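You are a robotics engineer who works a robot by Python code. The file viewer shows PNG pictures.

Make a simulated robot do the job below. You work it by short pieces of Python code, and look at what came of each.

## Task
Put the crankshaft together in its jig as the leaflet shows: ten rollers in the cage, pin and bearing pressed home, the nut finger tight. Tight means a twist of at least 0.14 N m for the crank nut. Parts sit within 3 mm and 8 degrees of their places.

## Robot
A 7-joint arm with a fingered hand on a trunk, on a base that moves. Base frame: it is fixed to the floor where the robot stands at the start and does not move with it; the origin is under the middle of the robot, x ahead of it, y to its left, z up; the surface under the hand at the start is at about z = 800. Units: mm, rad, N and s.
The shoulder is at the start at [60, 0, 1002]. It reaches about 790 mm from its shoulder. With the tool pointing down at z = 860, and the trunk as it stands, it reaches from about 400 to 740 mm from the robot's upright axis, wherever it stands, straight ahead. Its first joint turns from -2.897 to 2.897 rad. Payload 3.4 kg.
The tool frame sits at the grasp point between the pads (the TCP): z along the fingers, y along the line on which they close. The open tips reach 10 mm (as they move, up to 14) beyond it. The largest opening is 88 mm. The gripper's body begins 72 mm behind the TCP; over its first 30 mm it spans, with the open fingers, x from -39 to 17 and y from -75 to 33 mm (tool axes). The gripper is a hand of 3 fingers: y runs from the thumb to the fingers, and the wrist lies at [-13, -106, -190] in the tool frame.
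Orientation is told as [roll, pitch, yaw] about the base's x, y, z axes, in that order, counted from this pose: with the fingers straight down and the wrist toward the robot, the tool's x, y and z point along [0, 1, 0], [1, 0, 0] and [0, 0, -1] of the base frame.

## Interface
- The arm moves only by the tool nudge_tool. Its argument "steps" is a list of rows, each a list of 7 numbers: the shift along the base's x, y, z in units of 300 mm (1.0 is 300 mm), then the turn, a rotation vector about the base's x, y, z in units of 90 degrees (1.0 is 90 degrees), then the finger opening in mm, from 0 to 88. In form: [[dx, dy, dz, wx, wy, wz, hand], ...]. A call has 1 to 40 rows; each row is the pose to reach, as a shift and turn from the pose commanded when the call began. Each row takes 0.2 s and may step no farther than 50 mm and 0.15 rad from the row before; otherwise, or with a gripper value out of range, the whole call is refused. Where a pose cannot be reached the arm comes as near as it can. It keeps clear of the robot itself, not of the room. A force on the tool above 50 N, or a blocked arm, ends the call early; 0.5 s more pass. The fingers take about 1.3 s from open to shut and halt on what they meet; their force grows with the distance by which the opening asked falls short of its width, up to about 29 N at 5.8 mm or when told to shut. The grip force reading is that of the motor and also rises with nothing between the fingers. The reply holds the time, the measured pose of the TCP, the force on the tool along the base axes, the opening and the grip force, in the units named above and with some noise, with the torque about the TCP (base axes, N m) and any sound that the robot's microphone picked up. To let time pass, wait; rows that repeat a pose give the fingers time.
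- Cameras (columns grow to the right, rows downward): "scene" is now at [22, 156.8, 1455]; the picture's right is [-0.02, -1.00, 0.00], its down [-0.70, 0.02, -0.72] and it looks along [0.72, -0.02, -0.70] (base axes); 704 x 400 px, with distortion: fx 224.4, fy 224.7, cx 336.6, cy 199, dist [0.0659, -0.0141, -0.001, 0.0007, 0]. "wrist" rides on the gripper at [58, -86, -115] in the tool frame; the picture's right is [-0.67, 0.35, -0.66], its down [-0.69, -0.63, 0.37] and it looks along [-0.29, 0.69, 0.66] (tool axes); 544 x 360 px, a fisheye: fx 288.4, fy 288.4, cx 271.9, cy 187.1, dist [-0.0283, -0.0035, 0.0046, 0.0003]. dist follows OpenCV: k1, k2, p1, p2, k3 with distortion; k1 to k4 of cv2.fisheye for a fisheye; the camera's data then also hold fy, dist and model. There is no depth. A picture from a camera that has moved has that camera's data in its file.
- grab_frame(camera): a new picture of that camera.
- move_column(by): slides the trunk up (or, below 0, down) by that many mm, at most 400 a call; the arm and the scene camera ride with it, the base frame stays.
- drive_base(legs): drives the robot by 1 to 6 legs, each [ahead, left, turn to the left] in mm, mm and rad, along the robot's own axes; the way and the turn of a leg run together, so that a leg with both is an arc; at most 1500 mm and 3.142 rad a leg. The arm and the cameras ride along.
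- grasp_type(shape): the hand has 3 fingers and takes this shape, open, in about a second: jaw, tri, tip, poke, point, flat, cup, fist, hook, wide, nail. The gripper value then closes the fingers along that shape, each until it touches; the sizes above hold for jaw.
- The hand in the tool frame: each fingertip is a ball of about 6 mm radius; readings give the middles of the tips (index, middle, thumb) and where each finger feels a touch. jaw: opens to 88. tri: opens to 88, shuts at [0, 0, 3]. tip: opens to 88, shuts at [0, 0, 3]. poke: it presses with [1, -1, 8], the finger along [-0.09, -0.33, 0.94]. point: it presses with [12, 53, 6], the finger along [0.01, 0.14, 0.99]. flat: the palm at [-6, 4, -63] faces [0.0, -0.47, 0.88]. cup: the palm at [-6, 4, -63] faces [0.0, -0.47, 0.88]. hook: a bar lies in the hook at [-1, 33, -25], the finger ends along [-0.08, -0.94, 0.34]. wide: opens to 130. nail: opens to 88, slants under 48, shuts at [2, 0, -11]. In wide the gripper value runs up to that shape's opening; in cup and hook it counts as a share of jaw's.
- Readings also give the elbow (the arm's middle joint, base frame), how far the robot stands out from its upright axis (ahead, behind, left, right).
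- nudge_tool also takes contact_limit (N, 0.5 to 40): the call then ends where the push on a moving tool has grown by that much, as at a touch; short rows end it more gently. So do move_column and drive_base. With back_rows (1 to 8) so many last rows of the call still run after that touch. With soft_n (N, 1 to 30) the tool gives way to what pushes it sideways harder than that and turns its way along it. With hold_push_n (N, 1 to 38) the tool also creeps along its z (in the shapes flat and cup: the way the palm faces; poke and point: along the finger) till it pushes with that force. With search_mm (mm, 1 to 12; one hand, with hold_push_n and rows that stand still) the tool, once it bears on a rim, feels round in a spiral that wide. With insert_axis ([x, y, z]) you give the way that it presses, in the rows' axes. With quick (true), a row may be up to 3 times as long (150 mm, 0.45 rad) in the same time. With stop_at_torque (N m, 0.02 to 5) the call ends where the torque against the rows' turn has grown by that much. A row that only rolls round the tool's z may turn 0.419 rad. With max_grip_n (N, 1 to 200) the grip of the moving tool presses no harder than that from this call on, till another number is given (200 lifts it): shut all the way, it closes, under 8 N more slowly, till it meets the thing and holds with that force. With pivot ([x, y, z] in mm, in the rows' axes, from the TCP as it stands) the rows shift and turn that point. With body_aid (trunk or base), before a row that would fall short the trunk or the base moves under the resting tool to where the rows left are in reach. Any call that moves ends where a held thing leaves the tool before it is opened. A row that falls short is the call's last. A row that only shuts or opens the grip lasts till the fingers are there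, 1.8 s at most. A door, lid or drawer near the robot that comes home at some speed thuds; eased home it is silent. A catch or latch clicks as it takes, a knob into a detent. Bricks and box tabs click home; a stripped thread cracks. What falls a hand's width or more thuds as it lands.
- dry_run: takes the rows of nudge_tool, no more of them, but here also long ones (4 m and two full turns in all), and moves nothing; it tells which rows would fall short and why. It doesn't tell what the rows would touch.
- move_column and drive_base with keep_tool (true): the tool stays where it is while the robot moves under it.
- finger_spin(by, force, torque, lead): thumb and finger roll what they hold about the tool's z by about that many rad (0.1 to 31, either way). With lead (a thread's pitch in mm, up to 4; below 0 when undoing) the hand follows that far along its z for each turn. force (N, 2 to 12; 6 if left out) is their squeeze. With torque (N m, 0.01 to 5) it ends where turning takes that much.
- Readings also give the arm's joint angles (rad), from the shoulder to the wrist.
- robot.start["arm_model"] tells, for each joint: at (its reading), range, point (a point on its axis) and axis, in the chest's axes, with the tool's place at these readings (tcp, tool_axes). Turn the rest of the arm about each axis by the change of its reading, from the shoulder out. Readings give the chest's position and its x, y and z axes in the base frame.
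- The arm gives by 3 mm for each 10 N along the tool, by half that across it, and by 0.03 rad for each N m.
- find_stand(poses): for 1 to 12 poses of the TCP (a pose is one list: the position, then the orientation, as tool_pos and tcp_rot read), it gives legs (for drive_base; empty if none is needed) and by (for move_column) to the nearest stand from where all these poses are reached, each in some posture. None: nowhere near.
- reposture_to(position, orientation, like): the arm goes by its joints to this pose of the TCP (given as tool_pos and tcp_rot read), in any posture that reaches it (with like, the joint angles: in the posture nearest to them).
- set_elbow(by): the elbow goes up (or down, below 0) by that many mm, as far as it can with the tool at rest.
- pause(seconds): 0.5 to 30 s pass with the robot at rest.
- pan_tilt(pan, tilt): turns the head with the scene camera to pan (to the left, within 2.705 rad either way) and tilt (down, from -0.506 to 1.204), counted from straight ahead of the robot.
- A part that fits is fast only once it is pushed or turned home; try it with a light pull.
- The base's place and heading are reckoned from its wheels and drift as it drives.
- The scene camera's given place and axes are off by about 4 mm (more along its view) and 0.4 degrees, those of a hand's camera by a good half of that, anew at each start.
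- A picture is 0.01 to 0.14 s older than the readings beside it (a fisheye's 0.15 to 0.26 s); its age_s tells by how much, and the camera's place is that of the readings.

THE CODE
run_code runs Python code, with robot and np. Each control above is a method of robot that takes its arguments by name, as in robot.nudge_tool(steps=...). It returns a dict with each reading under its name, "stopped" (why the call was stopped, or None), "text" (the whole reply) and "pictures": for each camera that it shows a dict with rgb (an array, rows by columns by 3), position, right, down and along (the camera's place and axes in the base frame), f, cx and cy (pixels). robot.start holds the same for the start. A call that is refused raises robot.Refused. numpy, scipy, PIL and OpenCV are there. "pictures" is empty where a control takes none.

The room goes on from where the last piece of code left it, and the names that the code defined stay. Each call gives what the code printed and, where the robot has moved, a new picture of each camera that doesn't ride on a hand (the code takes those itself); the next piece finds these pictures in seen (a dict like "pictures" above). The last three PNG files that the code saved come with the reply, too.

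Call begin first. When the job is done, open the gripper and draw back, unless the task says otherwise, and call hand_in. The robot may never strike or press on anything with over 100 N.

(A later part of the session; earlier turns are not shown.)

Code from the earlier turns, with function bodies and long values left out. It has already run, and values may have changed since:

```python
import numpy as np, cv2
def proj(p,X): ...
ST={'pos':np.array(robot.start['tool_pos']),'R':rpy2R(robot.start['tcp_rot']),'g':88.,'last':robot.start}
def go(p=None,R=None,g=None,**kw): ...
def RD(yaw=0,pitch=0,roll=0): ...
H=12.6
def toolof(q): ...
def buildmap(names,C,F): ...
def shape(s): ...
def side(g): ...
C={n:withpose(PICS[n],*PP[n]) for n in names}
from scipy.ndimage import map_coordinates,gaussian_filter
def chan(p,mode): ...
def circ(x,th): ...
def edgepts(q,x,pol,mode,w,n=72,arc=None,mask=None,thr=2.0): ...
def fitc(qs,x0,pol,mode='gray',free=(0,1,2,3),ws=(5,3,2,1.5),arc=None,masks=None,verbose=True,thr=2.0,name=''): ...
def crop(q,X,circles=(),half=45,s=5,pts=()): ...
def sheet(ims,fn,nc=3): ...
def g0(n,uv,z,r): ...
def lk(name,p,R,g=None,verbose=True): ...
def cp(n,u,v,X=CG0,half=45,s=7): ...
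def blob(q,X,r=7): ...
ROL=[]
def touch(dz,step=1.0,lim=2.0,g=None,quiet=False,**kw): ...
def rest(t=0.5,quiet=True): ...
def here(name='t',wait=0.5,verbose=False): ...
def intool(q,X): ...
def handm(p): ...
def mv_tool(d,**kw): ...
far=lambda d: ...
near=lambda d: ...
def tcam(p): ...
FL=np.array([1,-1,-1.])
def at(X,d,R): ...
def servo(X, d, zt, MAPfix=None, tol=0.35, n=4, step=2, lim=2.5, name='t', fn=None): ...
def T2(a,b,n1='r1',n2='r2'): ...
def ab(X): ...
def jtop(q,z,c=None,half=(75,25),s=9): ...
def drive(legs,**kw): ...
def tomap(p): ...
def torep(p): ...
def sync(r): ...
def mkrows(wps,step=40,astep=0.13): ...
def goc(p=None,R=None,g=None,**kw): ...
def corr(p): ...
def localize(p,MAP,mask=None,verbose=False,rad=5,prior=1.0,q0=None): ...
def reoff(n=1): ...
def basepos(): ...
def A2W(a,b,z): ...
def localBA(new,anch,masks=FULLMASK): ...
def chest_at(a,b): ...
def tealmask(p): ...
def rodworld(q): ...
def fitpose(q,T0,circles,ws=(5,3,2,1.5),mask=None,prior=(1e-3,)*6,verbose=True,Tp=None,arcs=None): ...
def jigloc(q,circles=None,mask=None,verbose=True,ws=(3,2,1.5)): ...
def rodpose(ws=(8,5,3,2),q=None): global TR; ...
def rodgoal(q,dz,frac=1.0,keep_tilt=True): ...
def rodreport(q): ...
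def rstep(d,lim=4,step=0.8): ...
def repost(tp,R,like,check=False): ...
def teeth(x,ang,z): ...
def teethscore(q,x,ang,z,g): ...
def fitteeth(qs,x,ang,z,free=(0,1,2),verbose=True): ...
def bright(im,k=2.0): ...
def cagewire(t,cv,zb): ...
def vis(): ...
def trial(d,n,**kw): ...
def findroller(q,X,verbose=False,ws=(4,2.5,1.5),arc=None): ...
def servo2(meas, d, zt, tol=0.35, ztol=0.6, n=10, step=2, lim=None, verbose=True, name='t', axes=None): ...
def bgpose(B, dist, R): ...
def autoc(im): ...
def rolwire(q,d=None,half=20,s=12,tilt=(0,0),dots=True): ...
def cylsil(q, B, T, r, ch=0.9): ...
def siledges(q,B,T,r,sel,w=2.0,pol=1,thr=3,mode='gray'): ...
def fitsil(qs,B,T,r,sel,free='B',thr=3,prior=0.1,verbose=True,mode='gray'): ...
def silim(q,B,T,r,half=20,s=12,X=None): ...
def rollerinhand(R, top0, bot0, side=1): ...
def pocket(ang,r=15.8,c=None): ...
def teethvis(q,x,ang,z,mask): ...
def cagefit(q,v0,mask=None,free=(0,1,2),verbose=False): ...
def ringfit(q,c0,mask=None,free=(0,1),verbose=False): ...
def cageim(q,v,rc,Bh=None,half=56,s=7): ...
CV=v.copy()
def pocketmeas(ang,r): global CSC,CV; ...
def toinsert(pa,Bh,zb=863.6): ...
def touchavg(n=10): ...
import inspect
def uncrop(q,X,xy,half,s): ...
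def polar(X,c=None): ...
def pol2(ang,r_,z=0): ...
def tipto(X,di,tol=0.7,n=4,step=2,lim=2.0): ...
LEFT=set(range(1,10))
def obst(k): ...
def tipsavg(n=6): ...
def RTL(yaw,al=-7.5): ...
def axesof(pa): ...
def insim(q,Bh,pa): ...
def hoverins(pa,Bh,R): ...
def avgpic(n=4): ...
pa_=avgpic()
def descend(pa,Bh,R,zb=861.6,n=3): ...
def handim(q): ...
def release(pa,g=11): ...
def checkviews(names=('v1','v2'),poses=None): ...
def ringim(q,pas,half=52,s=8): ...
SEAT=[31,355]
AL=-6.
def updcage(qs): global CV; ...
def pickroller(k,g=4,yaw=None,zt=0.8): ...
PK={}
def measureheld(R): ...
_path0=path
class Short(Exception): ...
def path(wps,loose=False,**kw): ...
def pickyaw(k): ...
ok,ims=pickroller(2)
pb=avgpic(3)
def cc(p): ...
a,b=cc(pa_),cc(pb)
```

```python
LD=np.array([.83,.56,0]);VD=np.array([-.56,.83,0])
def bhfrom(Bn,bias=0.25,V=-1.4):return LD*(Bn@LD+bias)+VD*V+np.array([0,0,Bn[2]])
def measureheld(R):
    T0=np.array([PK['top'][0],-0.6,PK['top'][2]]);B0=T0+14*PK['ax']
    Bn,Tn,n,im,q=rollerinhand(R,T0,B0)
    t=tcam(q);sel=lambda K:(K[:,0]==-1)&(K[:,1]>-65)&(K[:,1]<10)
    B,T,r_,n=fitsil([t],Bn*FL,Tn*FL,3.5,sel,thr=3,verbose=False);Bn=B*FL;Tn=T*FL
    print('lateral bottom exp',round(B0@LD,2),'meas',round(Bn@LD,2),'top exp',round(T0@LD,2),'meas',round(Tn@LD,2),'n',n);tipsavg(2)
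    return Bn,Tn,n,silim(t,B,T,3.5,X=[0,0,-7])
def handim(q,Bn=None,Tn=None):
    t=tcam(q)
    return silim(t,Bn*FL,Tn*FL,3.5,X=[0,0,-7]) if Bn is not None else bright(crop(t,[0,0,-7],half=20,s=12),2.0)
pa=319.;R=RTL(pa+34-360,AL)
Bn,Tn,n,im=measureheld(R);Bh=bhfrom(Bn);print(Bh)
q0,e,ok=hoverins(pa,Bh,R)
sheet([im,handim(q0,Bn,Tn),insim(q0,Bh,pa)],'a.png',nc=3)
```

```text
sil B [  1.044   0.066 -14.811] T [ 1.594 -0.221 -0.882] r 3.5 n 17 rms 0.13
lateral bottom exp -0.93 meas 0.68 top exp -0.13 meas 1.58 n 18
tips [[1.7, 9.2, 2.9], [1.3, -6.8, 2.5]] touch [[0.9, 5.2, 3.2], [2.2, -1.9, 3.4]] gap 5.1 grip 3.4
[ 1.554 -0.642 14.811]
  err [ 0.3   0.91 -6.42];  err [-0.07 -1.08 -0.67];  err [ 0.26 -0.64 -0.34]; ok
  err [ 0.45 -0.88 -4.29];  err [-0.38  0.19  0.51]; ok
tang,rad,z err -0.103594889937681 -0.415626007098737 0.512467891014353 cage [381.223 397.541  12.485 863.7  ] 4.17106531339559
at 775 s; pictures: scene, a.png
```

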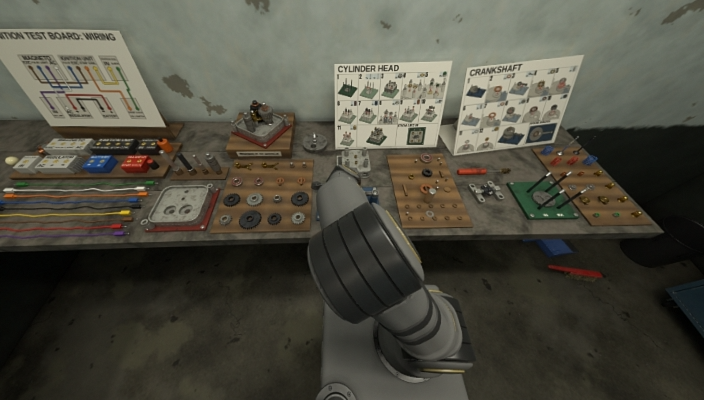

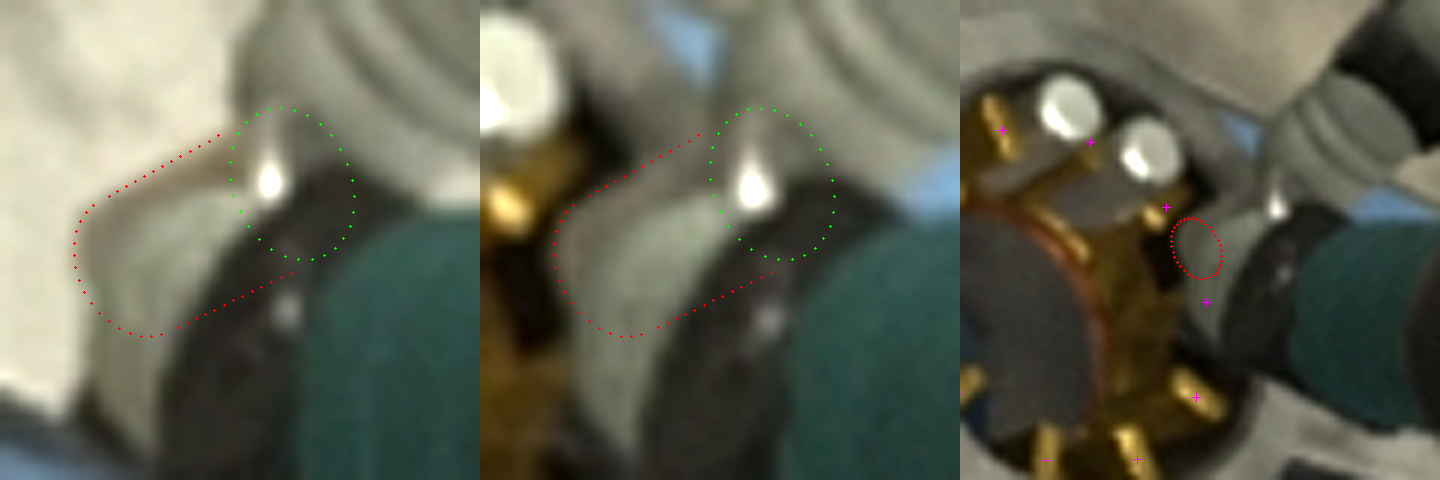

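```python
Bh=bhfrom(Bn,V=-0.9)
def descend(pa,Bh,R,zb=861.8,n=3,r_=15.3):
    ax=axesof(pa);dz=-(R@Bh)[2]
    q,X,e,ok=servo2(pocketmeas(pa,r_),Bh,zb+dz,tol=(0.8,1.0),ztol=0.6,n=n,step=1.2,axes=ax,lim=2.0)
    print('tang,rad,z err',np.round([e[:2]@ax[0],e[:2]@ax[1],e[2]],2),'cage',CV,round(CSC,1),ST['last'].get('touch'),ST['last'].get('mean force'))
    return q,e,ok
q1,e,ok=descend(pa,Bh,R);tipsavg(2)
sheet([handim(q0,Bn,Tn),handim(q1,Bn,Tn),insim(q1,Bh,pa)],'a.png',nc=3)
```

```text
err [-0.82  0.57 -2.85];stopped=stopped in row 3: the force on the tool changed by as much as was asked; the commanded pose now lies on the row's line, as far along as the tool got | clock=776.9 | tool_pos=[390.0, 388.9, 876.4] | tcp_rot=[0.002, -0.096, -0.122] | ft_force=[0.1, 0.5, 0.3] | ft_torque=[0.02, -0.05, 0.05] | finger_gap=4.5 | grip_force=0.0 {'touch': [[4.2, 9.6, 9.9], None, None], "joints allow a turn about the tool's z of": [2.793, -0.524], 'stopped in row 3': "the force on the tool changed by as much as was asked; the commanded pose now lies on the row's line, as far along as the tool got"}
 stopped [ 0.094  1.305 -0.408]
tang,rad,z err [ 1.05 -0.79 -0.41] cage [380.986 398.365  14.276 863.7  ] 3.3 [[2.9, 10.0, 9.8], None, None] [0.44, 0.42, 0.9]
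tips [[1.1, 8.3, 4.1], [0.5, -9.0, 2.4]] touch None gap 4.4 grip 0.1
at 779 s; pictures: scene, a.png
```

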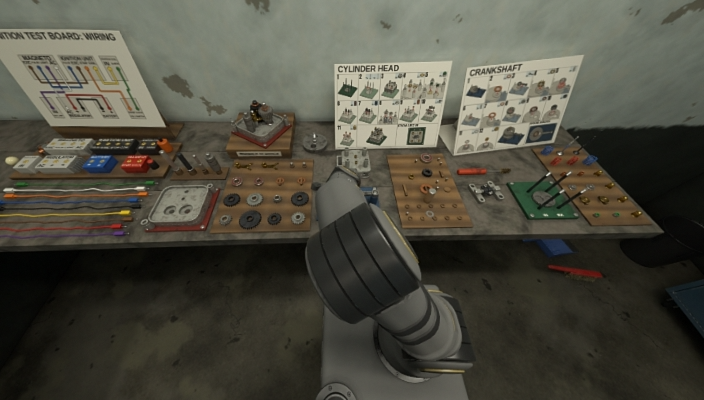

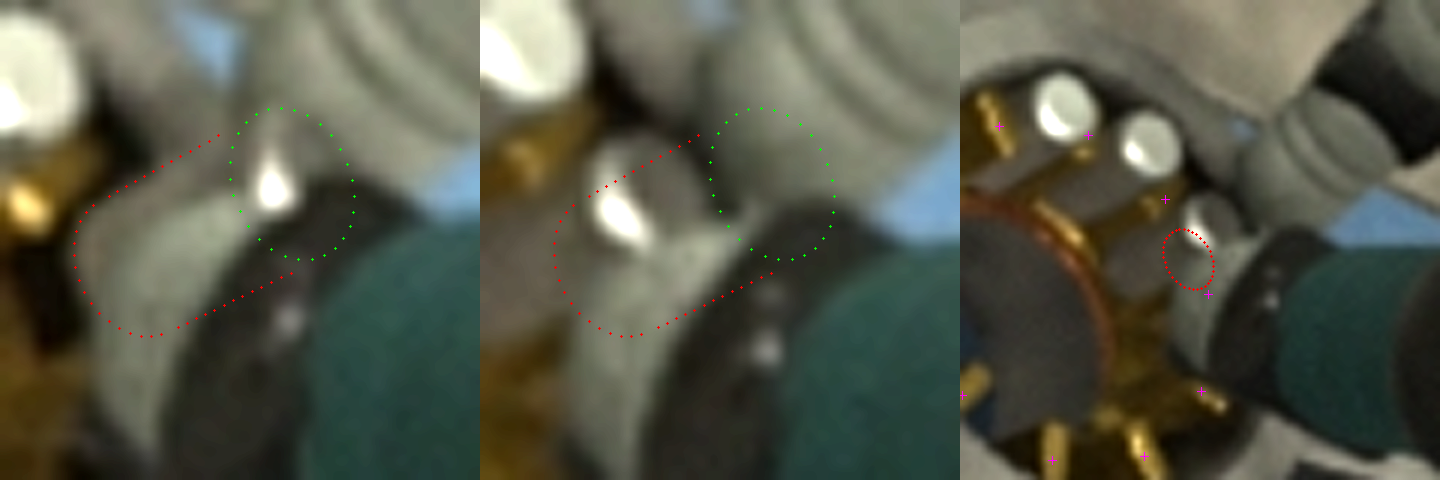

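```python
def after(pa):
    go(ST['pos']+[0,0,16],step=4,quiet=True);go(None,None,18,quiet=True)
    qs=checkviews();updcage(qs)
    return [ringim(q,SEAT+[pa]) for q in qs]
sheet(after(pa),'a.png',nc=2)
```

```text
loc 557 [-0.217 -1.057  1.993  0.519 -0.219  0.609] 0.14
loc 129 [-0.823 -0.647  0.551  0.117 -0.135  0.098] 0.24
[(array([379.91, 397.56,  17.85, 863.7 ]), np.float64(4.9)), (array([379.92, 397.66,  18.06, 863.7 ]), np.float64(5.3))]
at 788 s; pictures: scene, a.png
```

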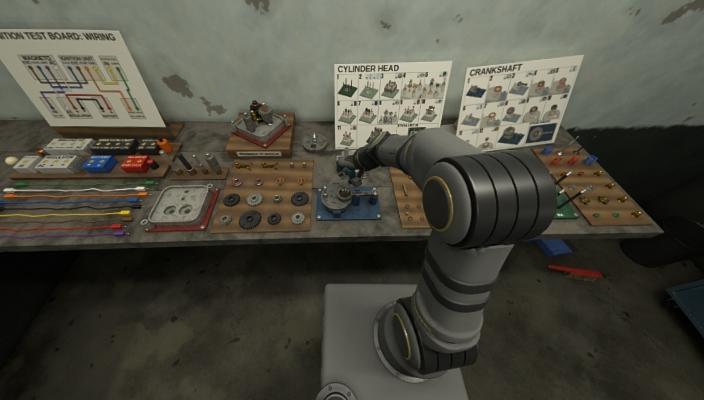

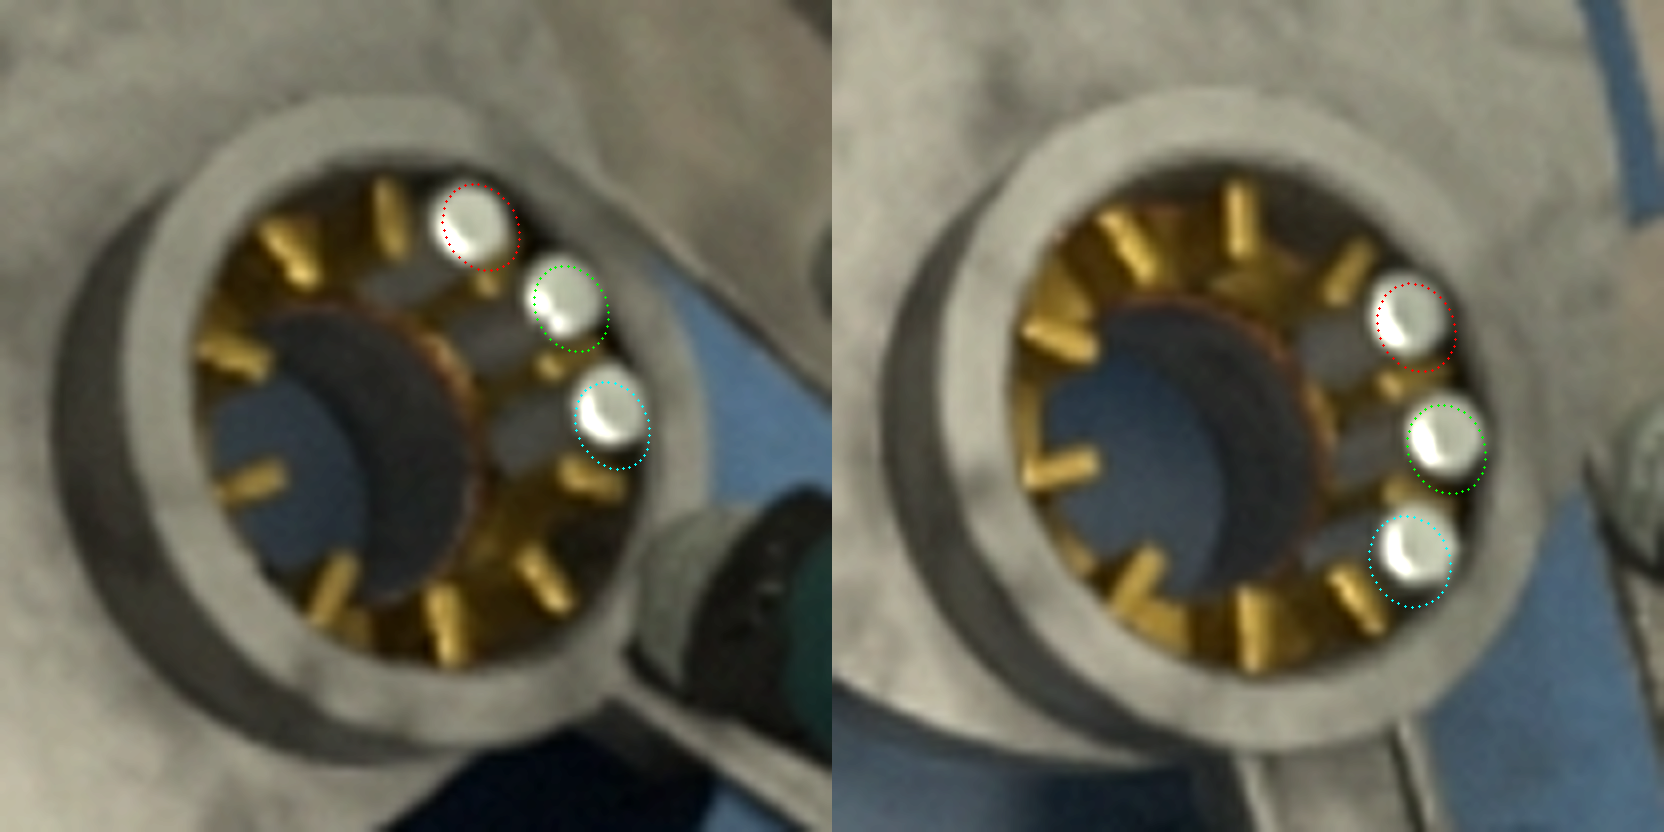

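```python
SEAT=[36,0,324]
def pockets():return [(CV[2]+18+36*k)%360 for k in range(10)]
def nearest(a):return min(pockets(),key=lambda p:abs((p-a+180)%360-180))
def ringim(q,pas,half=52,s=8):
    return bright(crop(q,[*CV[:2],865],[[*pocket(nearest(a),15.8,CV)[:2],867.2,3.5] for a in pas],half=half,s=s),1.7)
def stage1(k,pa_,yaw=None):
    global pa,R,Bn,Tn,Bh,q0
    pa=nearest(pa_);y=(pa+34+180)%360-180 if yaw is None else yaw;R=RTL(y,AL);print('pocket',pa,'yaw',y)
    if k is not None:
        ok,ims=pickroller(k)
        if not ok:sheet(ims,'a.png',nc=1);return False
    Bn,Tn,n,im=measureheld(R)
    f=np.array(ST['last']['fingertips']);ym=(f[0,1]+f[2,1])/2;yb=ym-1.4;lat=Bn@LD+0.25;V=-0.56*(lat-0.56*yb)/0.83+0.83*yb
    V=0.5*V+0.5*(-1.2);Bh=bhfrom(Bn,V=V);print('V',round(V,2),'Bh',Bh.round(2))
    if n<12 or abs((Bn-Tn)@LD+0.8)>1.3:print('!! doubtful');sheet([im],'a.png',nc=1);return False
    q0,e,ok=hoverins(pa,Bh,R);tipsavg(1)
    sheet([im,handim(q0,Bn,Tn),insim(q0,Bh,pa)],'a.png',nc=3);return ok
stage1(3,288)
```

```text
pocket 287.9569714850926 yaw -38.043028514907405
yaw 15 roller at [632.346 160.791] vs [631.878 160.71 ]
pick err [ 0.17 -0.13 -0.32] True
top in tool [ 0.13 -0.41  1.13] axis [-0.004 -0.106  0.994]
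tips [[0.4, 6.2, 3.6], [0.2, -9.5, 1.8]] touch [[1.1, 2.9, 3.1], [-0.1, -4.3, 1.9]] gap 7.3 grip 3.3
sil B [ -0.371  -0.161 -15.051] T [ 0.079  0.636 -1.129] r 3.5 n 18 rms 0.09
lateral bottom exp -1.1 meas -0.24 top exp -0.23 meas -0.29 n 18
tips [[0.4, 6.2, 3.6], [0.2, -9.5, 1.8]] touch [[0.8, 2.6, 3.0], [-0.4, -4.6, 1.8]] gap 7.1 grip 3.5
V -2.45 Bh [ 1.38 -2.02 15.05]
  err [-0.63  0.29 -7.44];  err [ 1.29  0.95 -0.46];  err [-0.16 -0.46  0.98]; ok
  err [-0.   -0.81 -3.21];  err [-0.46  0.08  0.79];  err [-0.01  0.31 -0.79];  err [-0.24  0.02 -0.05]; ok
tang,rad,z err -0.22193123121929206 -0.094654550867228 -0.0526529615731306 cage [379.837 397.605  18.154 863.7  ] 3.878622865174398
tips [[0.9, 6.7, 3.1], [1.2, -9.3, 2.0]] touch [[1.2, 2.6, 2.5], [0.2, -4.0, 2.6]] gap 6.2 grip 3.1
at 822 s; pictures: scene, a.png
```

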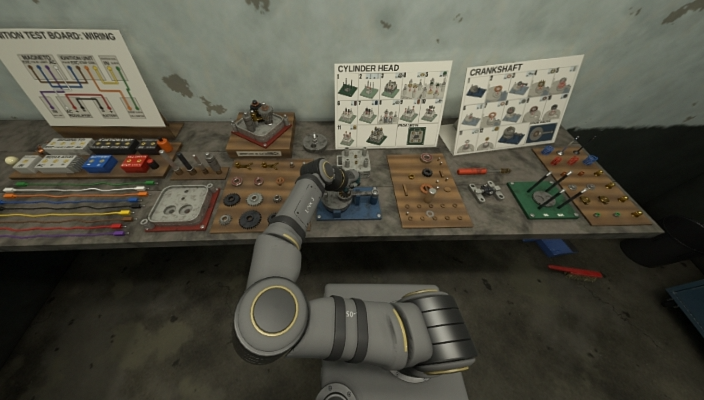

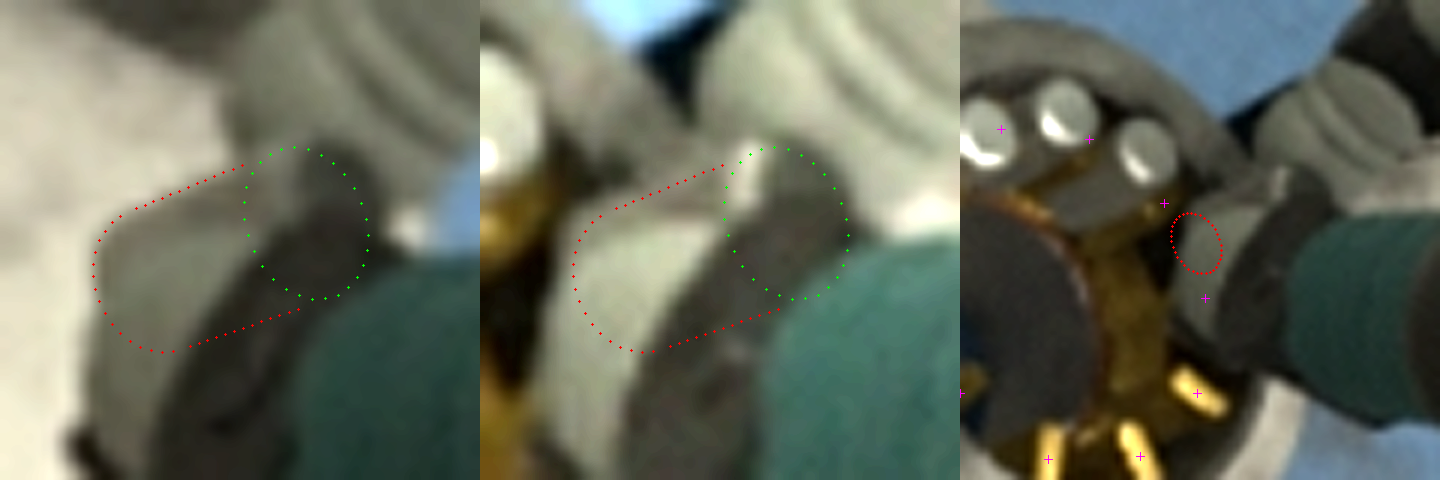

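```python
def thumbedge(q):
    # sub-pixel place of the thumb's teal sleeve: its upper edge (row) and its tip-side edge (column)
    im=q['rgb'].astype(float);s=im.sum(2)+20;tl=gaussian_filter((im[...,1]+im[...,2]-2*im[...,0])/s,0.5)
    ref=np.median(tl[252:260,262:270])
    def cross(v):
        i=np.where(v<ref*0.5)[0][0];return i-1+(v[i-1]-ref*0.5)/(v[i-1]-v[i])
    col=np.mean([266-cross(tl[r,266:245:-1]) for r in range(250,258)])
    gr=gaussian_filter((im[...,1]-im[...,0])/s,0.5);rg=np.median(gr[252:260,262:270])
    return col,tl
def fingershift(qa,qb):
    def prep(q):
        im=q['rgb'].astype(np.float32);g=np.log(im.mean(2)+8);return cv2.GaussianBlur(g,(0,0),0.7)
    a,b=prep(qa),prep(qb);out=[]
    for (x0,x1,y0,y1) in[(241,264,243,259),(256,274,212,228)]:
        best=None;A=a[y0:y1,x0:x1];A=A-cv2.GaussianBlur(A,(0,0),5)
        for dx in np.arange(-3,3.01,.25):
            for dy in np.arange(-3,3.01,.25):
                B=cv2.getRectSubPix(b,(x1-x0,y1-y0),((x0+x1-1)/2+dx,(y0+y1-1)/2+dy));B=B-cv2.GaussianBlur(B,(0,0),5)
                c=np.corrcoef(A.ravel(),B.ravel())[0,1]
                if best is None or c>best[0]:best=(c,dx,dy)
        out.append(np.round(best,2).tolist())
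    return out
print('before',fingershift(C['h'],q0))
go(ST['pos']+[0,0,9],step=3,quiet=True)
print(stage1(None,288));print(fingershift(C['h'],q0))
```

```text
before [[0.97, -1.0, -1.5], [0.97, 0.25, 0.25]]
pocket 288.1541698756245 yaw -37.84583012437548
sil B [ -0.187  -0.302 -15.051] T [ 0.102  0.567 -1.129] r 3.5 n 18 rms 0.09
lateral bottom exp -1.1 meas 0.07 top exp -0.23 meas -0.38 n 18
tips [[0.9, 6.7, 3.1], [-0.1, -8.9, 2.0]] touch [[1.1, 3.0, 3.1], [-0.4, -4.0, 1.8]] gap 5.6 grip 2.7
V -2.22 Bh [ 1.51 -1.66 15.05]
  err [-0.86 -0.1  -6.65];  err [-0.9   1.27 -1.43];  err [0.13 0.59 0.37]; ok
  err [ 0.3   0.06 -3.98];  err [-0.62 -0.26 -0.17];  err [ 0.33 -0.93  0.53];  err [ 0.69  0.34 -0.4 ];  err [-0.66  0.86  0.  ];  err [ 0.66 -0.06 -0.22];  err [-0.65 -0.69 -0.17];  err [-0.52  0.37  0.19];  err [ 0.17 -0.46 -0.44]; ok
tang,rad,z err 0.01938524422883424 0.4930376389644777 -0.4443236946684692 cage [379.804 397.57   18.097 863.7  ] 3.8488939189824127
tips [[1.0, 4.6, 2.4], [0.6, -6.8, 2.4]] touch [[1.1, 3.5, 2.9], [0.1, -4.7, 2.0]] gap 4.6 grip 3.0
True
[[0.99, 1.25, -2.0], [0.97, -0.75, 0.75]]
at 842 s; pictures: scene, a.png
```

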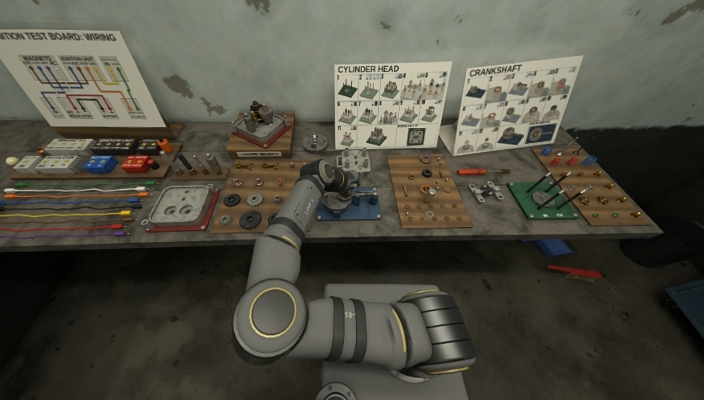

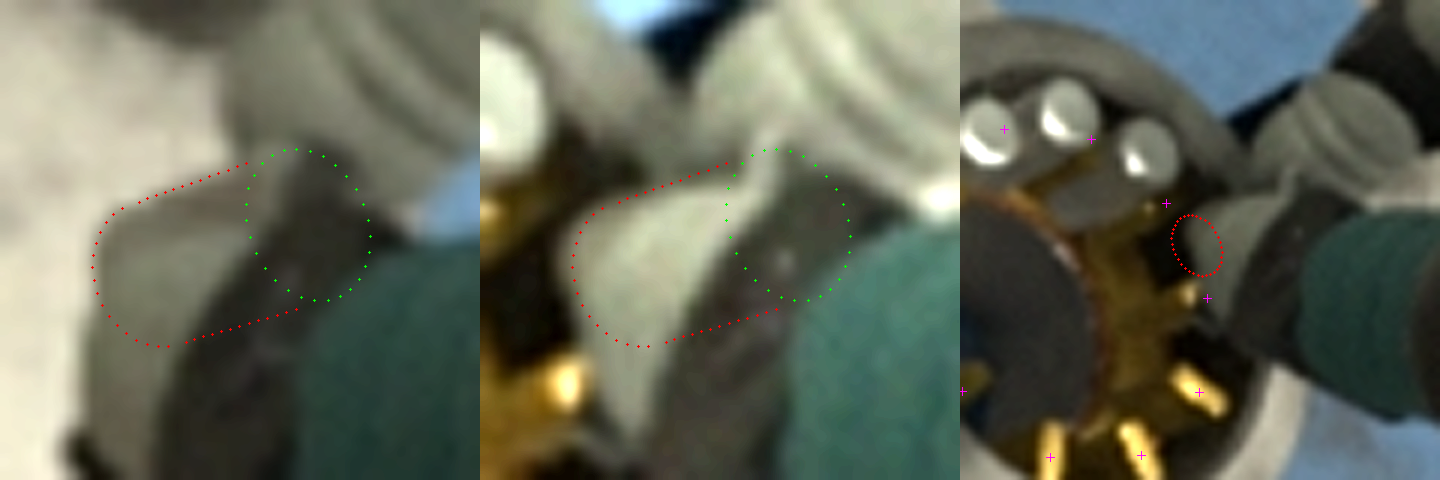

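```python
def stage2(dl=0.,zb=862.2):
    global q1
    B=Bh+LD*dl
    q1,e,ok=descend(pa,B,R,zb=zb,n=2);r=ST['last'];held=r.get('touch') and r['touch'][0] and r['touch'][2]
    ims=[handim(q0,Bn,Tn),handim(q1,Bn,Tn),insim(q1,B,pa)];print('held',bool(held),'ok',ok,fingershift(q0,q1))
    sheet(ims,'a.png',nc=3);return bool(held),ok
def letgo(g=11):
    go(None,None,g,quiet=True,hold=2);q=here('r1')
    P=pocket(pa,15.8,CV);im=bright(crop(q,P+[0,0,2],[[*P[:2],867.2,3.5]],half=52,s=8),1.8)
    ims=after(pa);sheet([im,ims[0]],'b.png',nc=2)
held,ok=stage2(0.2)
```

```text
err [-0.   -0.42 -3.43];  err [0.83 0.6  0.32];  err [0.72 0.92 0.31]; not reached
tang,rad,z err [ 0.97 -0.65  0.31] cage [379.815 398.201  18.526 863.7  ] 3.2 None [-0.19, -0.05, 0.71]
held False ok False [[0.98, 0.5, -0.25], [0.78, -1.75, 2.5]]
at 845 s; pictures: scene, a.png
```

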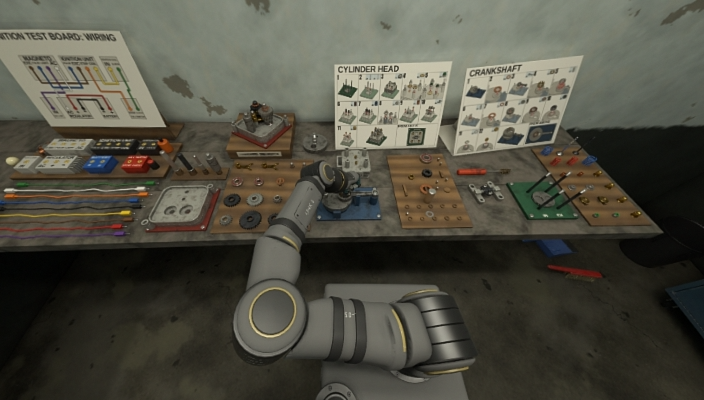

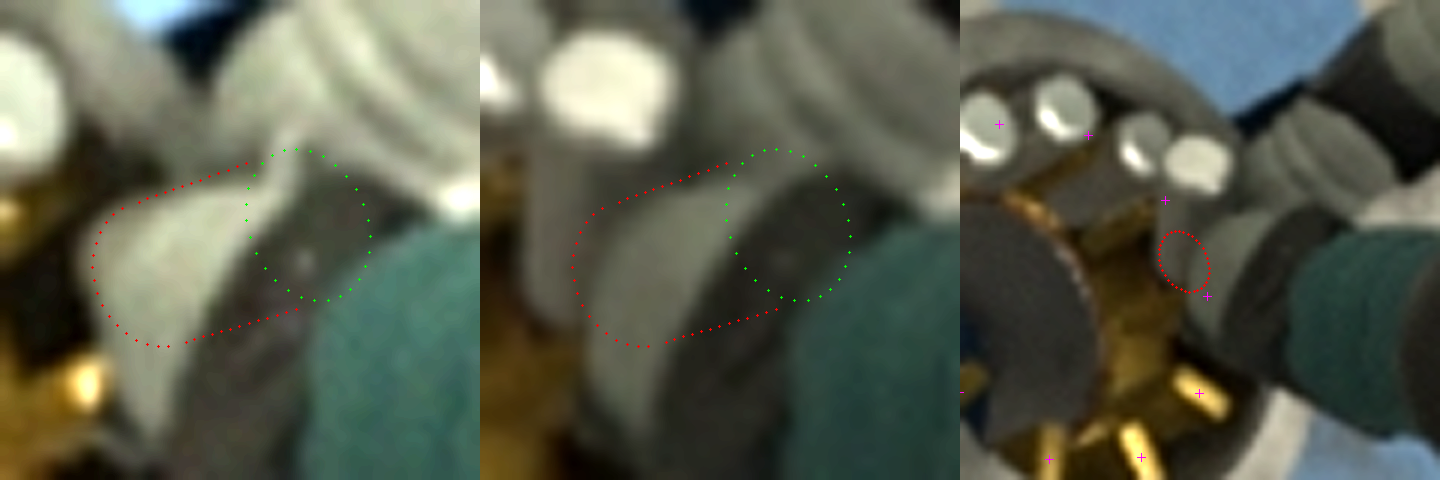

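```python
go(ST['pos']+[0,0,16],step=3,quiet=True);go(None,None,30,quiet=True)
P0=pocket(nearest(288),15.8,CV)
lk('v1',[392,378,903],RD(H));lk('v2',[385,365,903],RD(-30));lk('v3',[410,385,905],RD(55))
updcage([C['v1'],C['v2'],C['v3']])
Xc=P0+[0,0,5]
sheet([bright(crop(C[k],Xc,half=30,s=9,pts=list(teeth(CV,CV[2],CV[3]))),1.7) for k in['v1','v2','v3']],'a.png',nc=3)
```

```text
stopped=stopped in row 2: the held thing left the tool; the commanded pose is now the measured one | clock=849.6 | tool_pos=[381.2, 384.3, 877.9] | tcp_rot=[-0.001, -0.113, -0.661] | ft_force=[-1.4, 0.0, 0.4] | ft_torque=[0.02, 0.0, 0.0] | finger_gap=3.1 | grip_force=0.1 {"joints allow a turn about the tool's z of": [2.269, -1.047], 'stopped in row 2': 'the held thing left the tool; the commanded pose is now the measured one'}
loc 606 [ 0.358 -1.484  2.665 -0.562  0.249  0.479] 0.13
loc 325 [-0.731 -0.436 -0.161  0.683 -0.65   0.903] 0.17
loc 142 [-0.316 -1.294  1.474 -0.319 -0.123 -0.116] 0.25
[(array([379.81, 398.27,  18.54, 863.7 ]), np.float64(5.2)), (array([379.81, 398.33,  18.38, 863.7 ]), np.float64(5.9)), (array([380.07, 398.46,  18.7 , 863.7 ]), np.float64(5.4))]
at 859 s; pictures: scene, a.png
```

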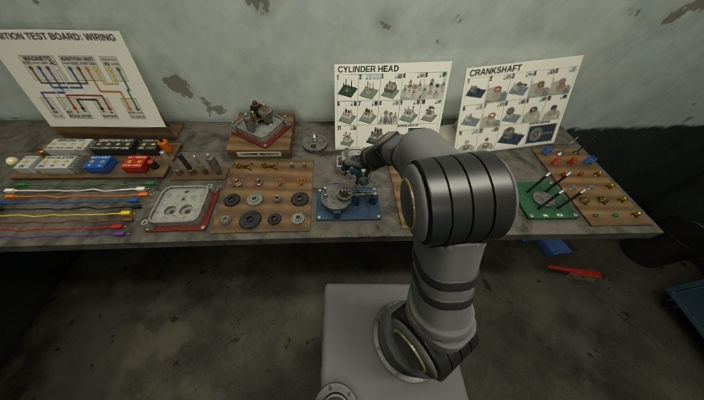

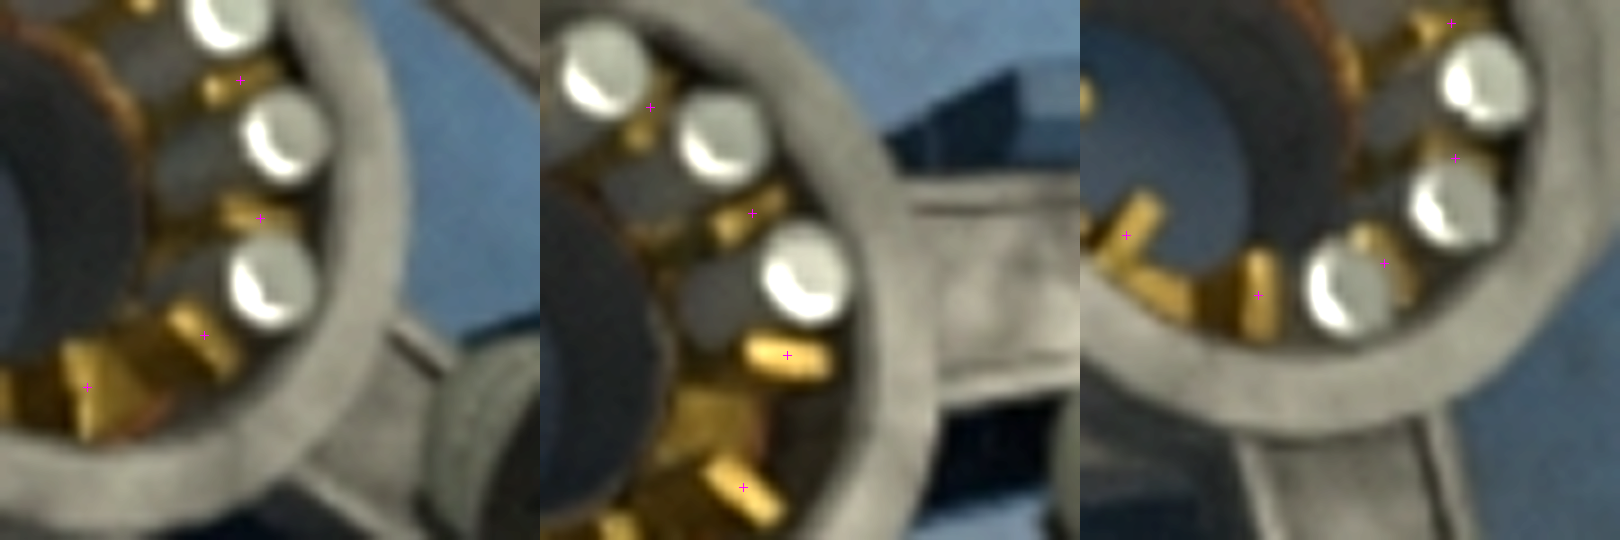

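```python
SEAT=[36,0,324,288]
src=inspect.getsource(pickroller).replace('def pickroller(k,g=4','def pickroller(k,g=5.5').replace('max_grip_n=3,hold=2','max_grip_n=2.5,hold=5')
exec(src)
def after(pa):
    z0=ST['pos'][2]
    for i in range(3):
        r=go(np.r_[ST['pos'][:2],z0+16],step=4,quiet=True)
        if not r['stopped']:break
    go(None,None,18,quiet=True)
    qs=checkviews();updcage(qs)
    return [ringim(q,SEAT+[pa]) for q in qs]
print(stage1(4,252));print(fingershift(C['h'],q0))
```

```text
pocket 252.53392445002072 yaw -73.46607554997928
yaw -25 roller at [659.313  75.428] vs [659.063  75.23 ]
pick err [-0.31  0.17  0.23] True
top in tool [ 0.32 -0.83  0.53] axis [ 0.004 -0.104  0.995]
tips [[1.2, 9.4, 2.7], [-0.1, -8.6, 2.3]] touch [[0.1, 3.9, 2.1], [0.9, -2.8, 2.1]] gap 9.7 grip 2.3
sil B [ -0.087   0.403 -14.453] T [ 0.318  0.571 -0.529] r 3.5 n 18 rms 0.09
lateral bottom exp -0.84 meas -0.29 top exp -0.07 meas -0.08 n 18
tips [[0.5, 8.5, 2.5], [-0.5, -8.3, 2.3]] touch [[0.0, 3.6, 2.8], [0.8, -3.1, 3.2]] gap 7.0 grip 2.3
V -1.37 Bh [ 0.73 -1.16 14.45]
  err [-1.58  1.42 -6.58];  err [ 0.08 -0.18 -0.59]; ok
  err [-0.25 -0.48 -4.45];  err [-0.46 -0.22  0.97];  err [ 1.12 -0.86 -0.75];  err [-0.37  0.05 -0.04];  err [-0.11  0.17  0.27]; ok
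tang,rad,z err -0.15753246232844215 -0.1257585042585664 0.2653153584612937 cage [379.706 398.     18.431 863.7  ] 2.5298600033302128
tips [[0.5, 8.5, 2.5], [-0.5, -8.3, 2.3]] touch [[0.0, 3.8, 2.3], [1.6, -3.3, 3.1]] gap 7.0 grip 2.1
True
[[0.99, 0.0, 0.25], [0.91, -0.5, -0.25]]
at 900 s; pictures: scene, a.png
```

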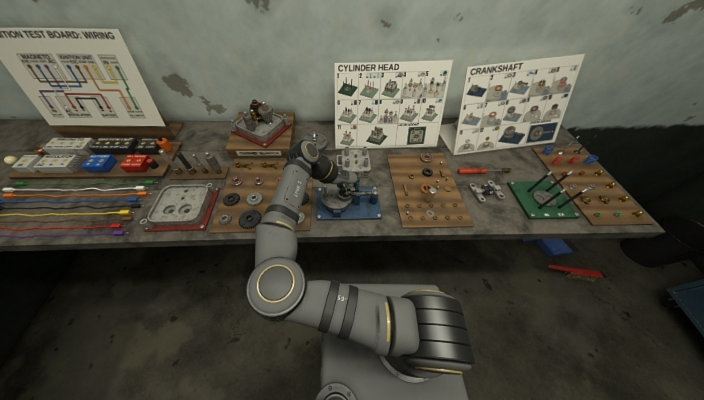

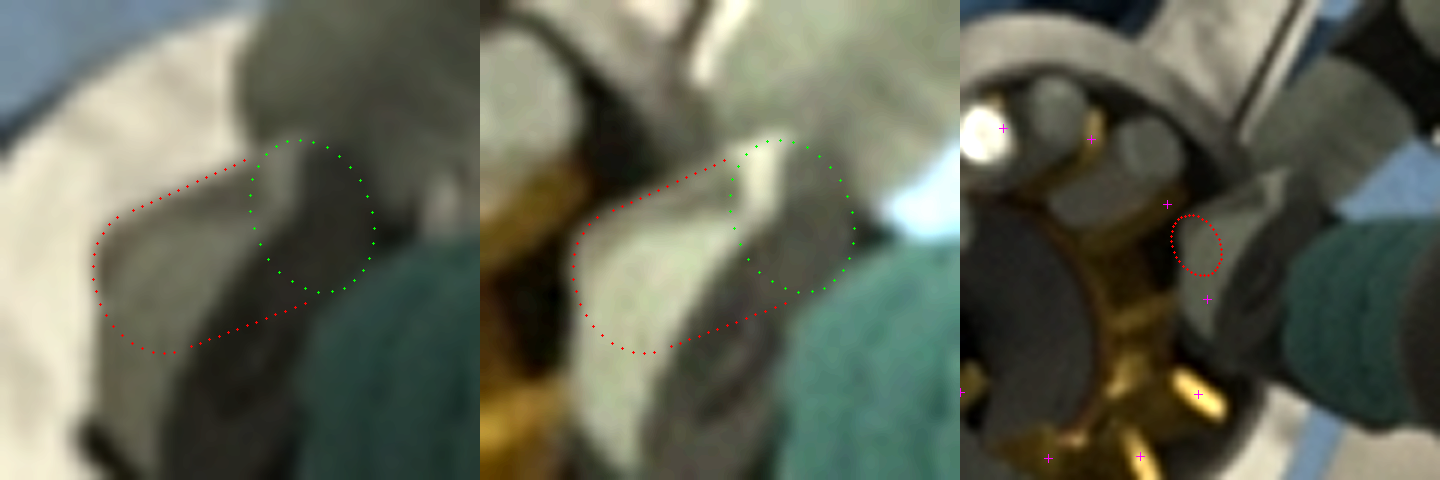

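```python
def stage2(dl=0.,zb=861.8,auto=True):
    global q1
    B=Bh+LD*dl
    q1,e,ok=descend(pa,B,R,zb=zb,n=1);r=ST['last'];held=r.get('touch') and r['touch'][0] and r['touch'][2]
    if held and not ok and not r['stopped']:
        q1,e,ok=descend(pa,B,R,zb=zb,n=1);r=ST['last'];held=r.get('touch') and r['touch'][0] and r['touch'][2]
    ims=[handim(q0,Bn,Tn),handim(q1,Bn,Tn),insim(q1,B,pa)];fs=fingershift(q0,q1);print('held',bool(held),'ok',ok,fs)
    sheet(ims,'a.png',nc=3);return bool(held),ok
held,ok=stage2()
```

```text
err [-0.14  0.13 -3.12];stopped=stopped in row 3: the force on the tool changed by as much as was asked; the commanded pose now lies on the row's line, as far along as the tool got | clock=902.5 | tool_pos=[374.3, 385.5, 876.6] | tcp_rot=[0.002, -0.101, -1.28] | ft_force=[0.2, -0.2, 0.9] | ft_torque=[0.07, 0.02, -0.03] | finger_gap=5.0 | grip_force=0.0 {"joints allow a turn about the tool's z of": [1.571, -5.411], 'stopped in row 3': "the force on the tool changed by as much as was asked; the commanded pose now lies on the row's line, as far along as the tool got"}
 stopped [ 0.429  0.839 -0.318]
tang,rad,z err [ 0.16 -0.93 -0.32] cage [380.429 398.117  17.891 863.7  ] 2.3 None [-0.19, -0.46, 0.82]
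held False ok False [[0.98, -1.0, 0.5], [0.98, -0.5, 0.75]]
at 903 s; pictures: scene, a.png
```

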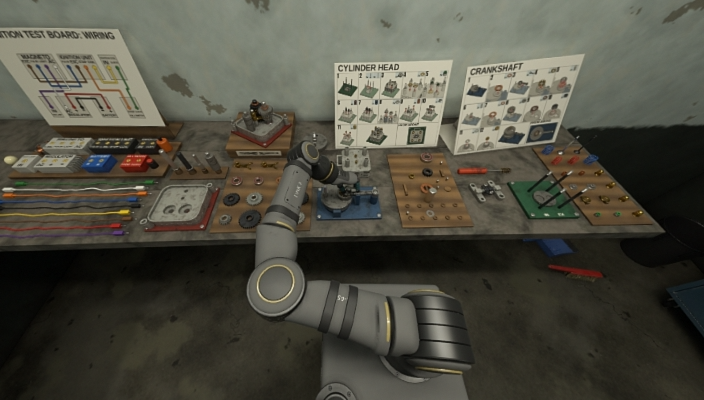

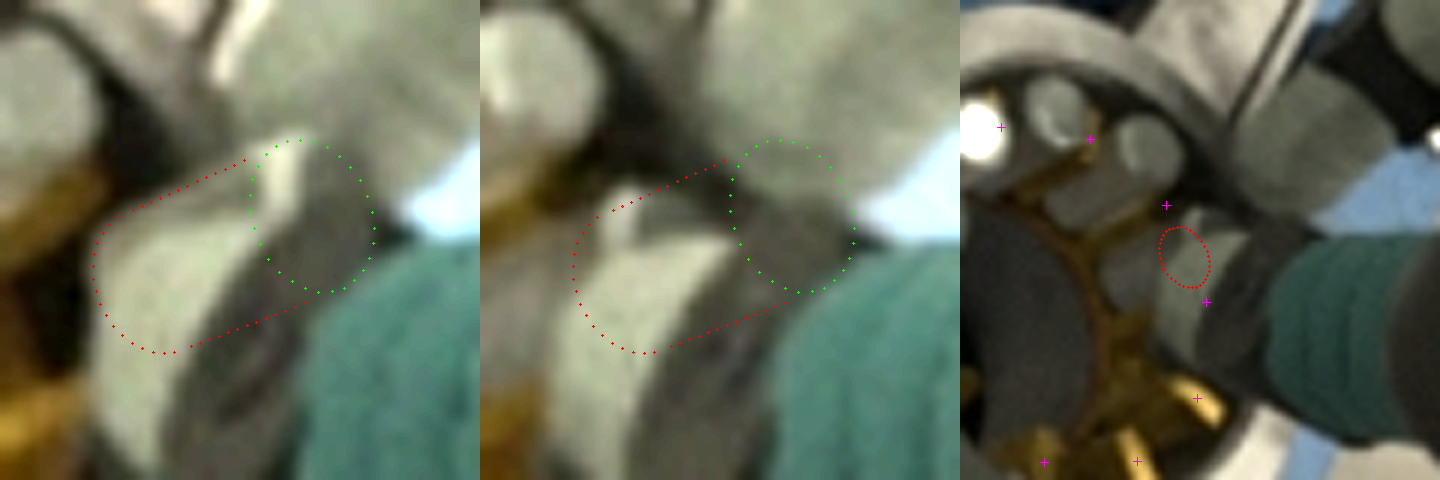

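```python
ims=after(pa);SEAT.append(252);sheet(ims,'b.png',nc=2)
print(stage1(5,216,yaw=nearest(216)+34-180));print(fingershift(C['h'],q0))
```

```text
loc 569 [ 0.302  0.237  1.14   0.484 -0.29   1.172] 0.14
loc 131 [-0.608 -1.775 -0.058  1.377  0.115  0.455] 0.27
[(array([381.11, 398.58,  17.59, 863.7 ]), np.float64(4.4)), (array([381.27, 398.78,  17.79, 863.7 ]), np.float64(5.0))]
pocket 215.69555564816872 yaw 69.69555564816872
yaw 15 roller at [637.424  68.591] vs [637.257  67.77 ]
pick err [ 0.61  0.19 -0.34] True
top in tool [0.33 0.1  1.21] axis [ 0.003 -0.101  0.995]
tips [[0.8, 6.5, 3.2], [-0.1, -9.3, 1.9]] touch [[1.0, 3.2, 3.0], [0.9, -4.1, 1.9]] gap 7.7 grip 2.5
sil B [  0.252   0.407 -15.134] T [ 0.566  0.526 -1.205] r 3.5 n 18 rms 0.16
lateral bottom exp -0.82 meas -0.04 top exp -0.07 meas 0.2 n 18
tips [[0.8, 6.5, 3.2], [0.1, -8.7, 2.0]] touch [[0.8, 2.4, 2.6], [-0.0, -4.4, 2.2]] gap 7.4 grip 2.8
V -2.18 Bh [ 1.39 -1.69 15.13]
  err [ 1.93 -1.18 -5.73];[cage fit weak 1.1 ]  err [ 0.08  0.12 -0.51]; ok
[cage fit weak 1.1 ]  err [-0.34 -0.11 -4.64];[cage fit weak 1.0 ]  err [-0.51 -0.25 -0.48]; ok
tang,rad,z err -0.09176873530233752 0.5584014049894788 -0.47559136889651654 cage [381.371 399.289  19.185 863.7  ] 0.9602161986448876
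tips [[1.2, 7.8, 3.2], [0.3, -9.0, 2.3]] touch [[1.4, 3.2, 3.3], [0.9, -4.1, 1.8]] gap 7.0 grip 2.2
True
[[0.97, 0.75, -0.25], [0.85, 0.0, -0.25]]
at 949 s; pictures: scene, b.png, a.png
```

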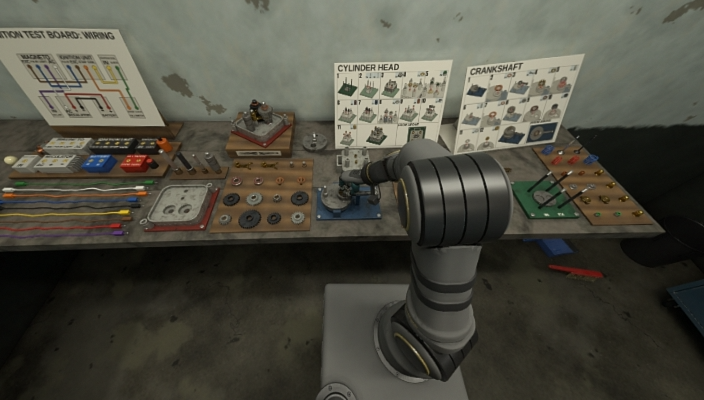

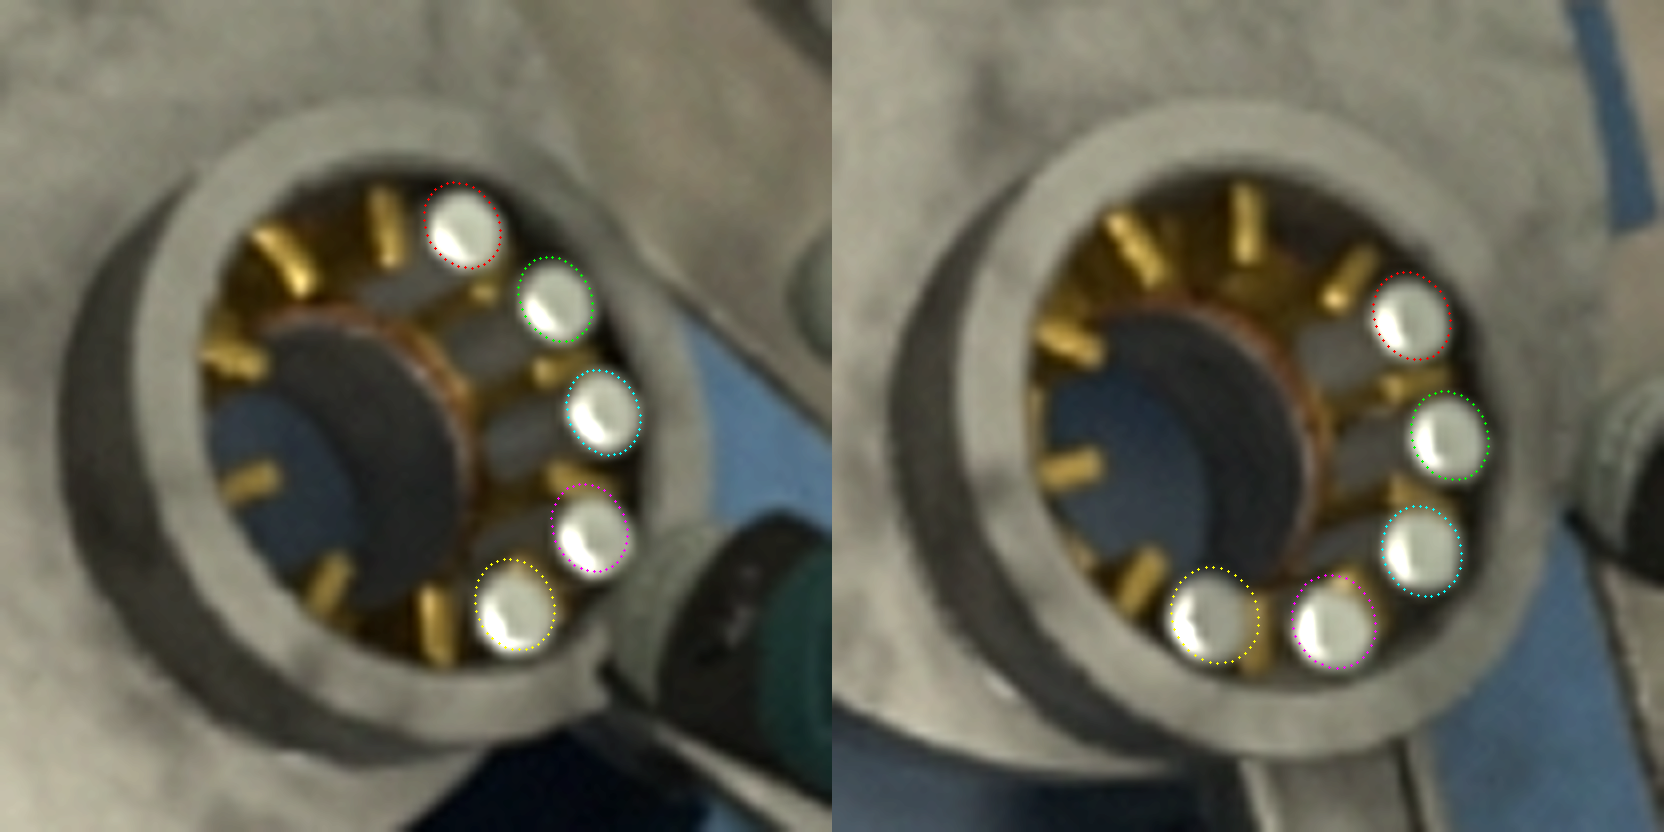

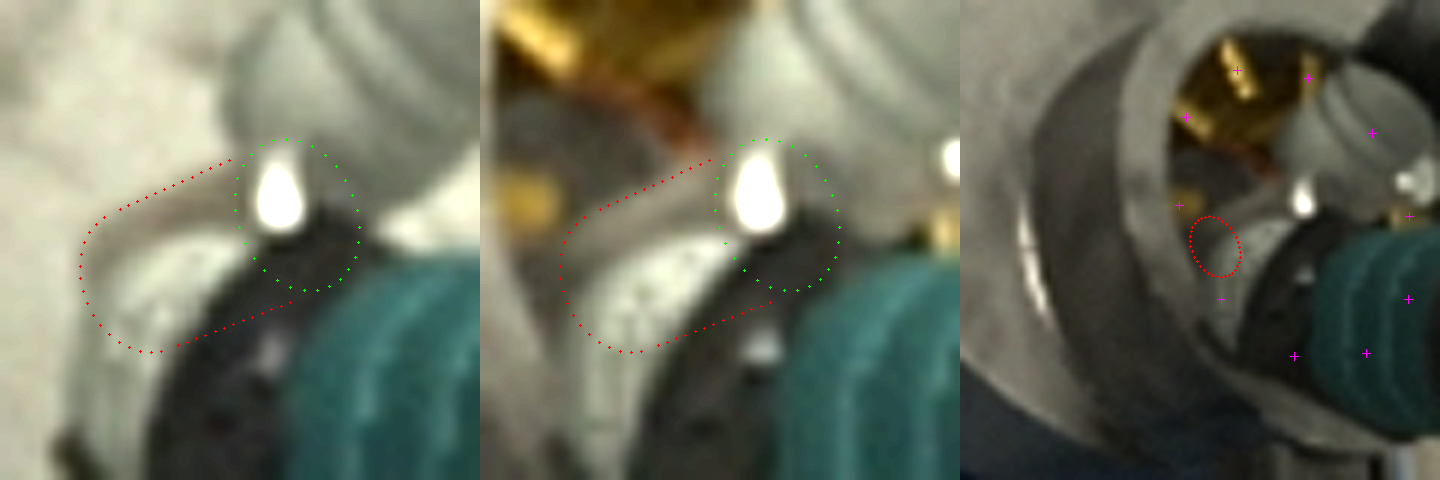

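```python
CV=np.array([381.19,398.68,17.69,863.7])
for k,q in[('v1',C['v1']),('v2',C['v2']),('q0',q0)]:
    print(k,q.get('nloc'),ringfit(q,np.r_[CV[:2],867.3]),cagefit(q,CV,free=(0,1)),cagefit(q,CV))
```

```text
v1 569 [381.664 398.285 867.3  ] (array([381.138, 398.571,  17.69 , 863.7  ]), np.float64(4.4234512516057665)) (array([381.11 , 398.574,  17.588, 863.7  ]), np.float64(4.425060137228524))
v2 131 [381.722 398.419 867.299] (array([381.266, 398.783,  17.69 , 863.7  ]), np.float64(5.008924547119317)) (array([381.268, 398.778,  17.795, 863.7  ]), np.float64(5.011519912367493))
q0 55 [381.916 398.532 867.3  ] (array([381.475, 399.64 ,  20.19 , 863.7  ]), np.float64(0.9602334481685626)) (array([381.472, 399.629,  20.17 , 863.7  ]), np.float64(0.9602839908505125))
at 949 s; pictures: none, as the robot has not moved
```

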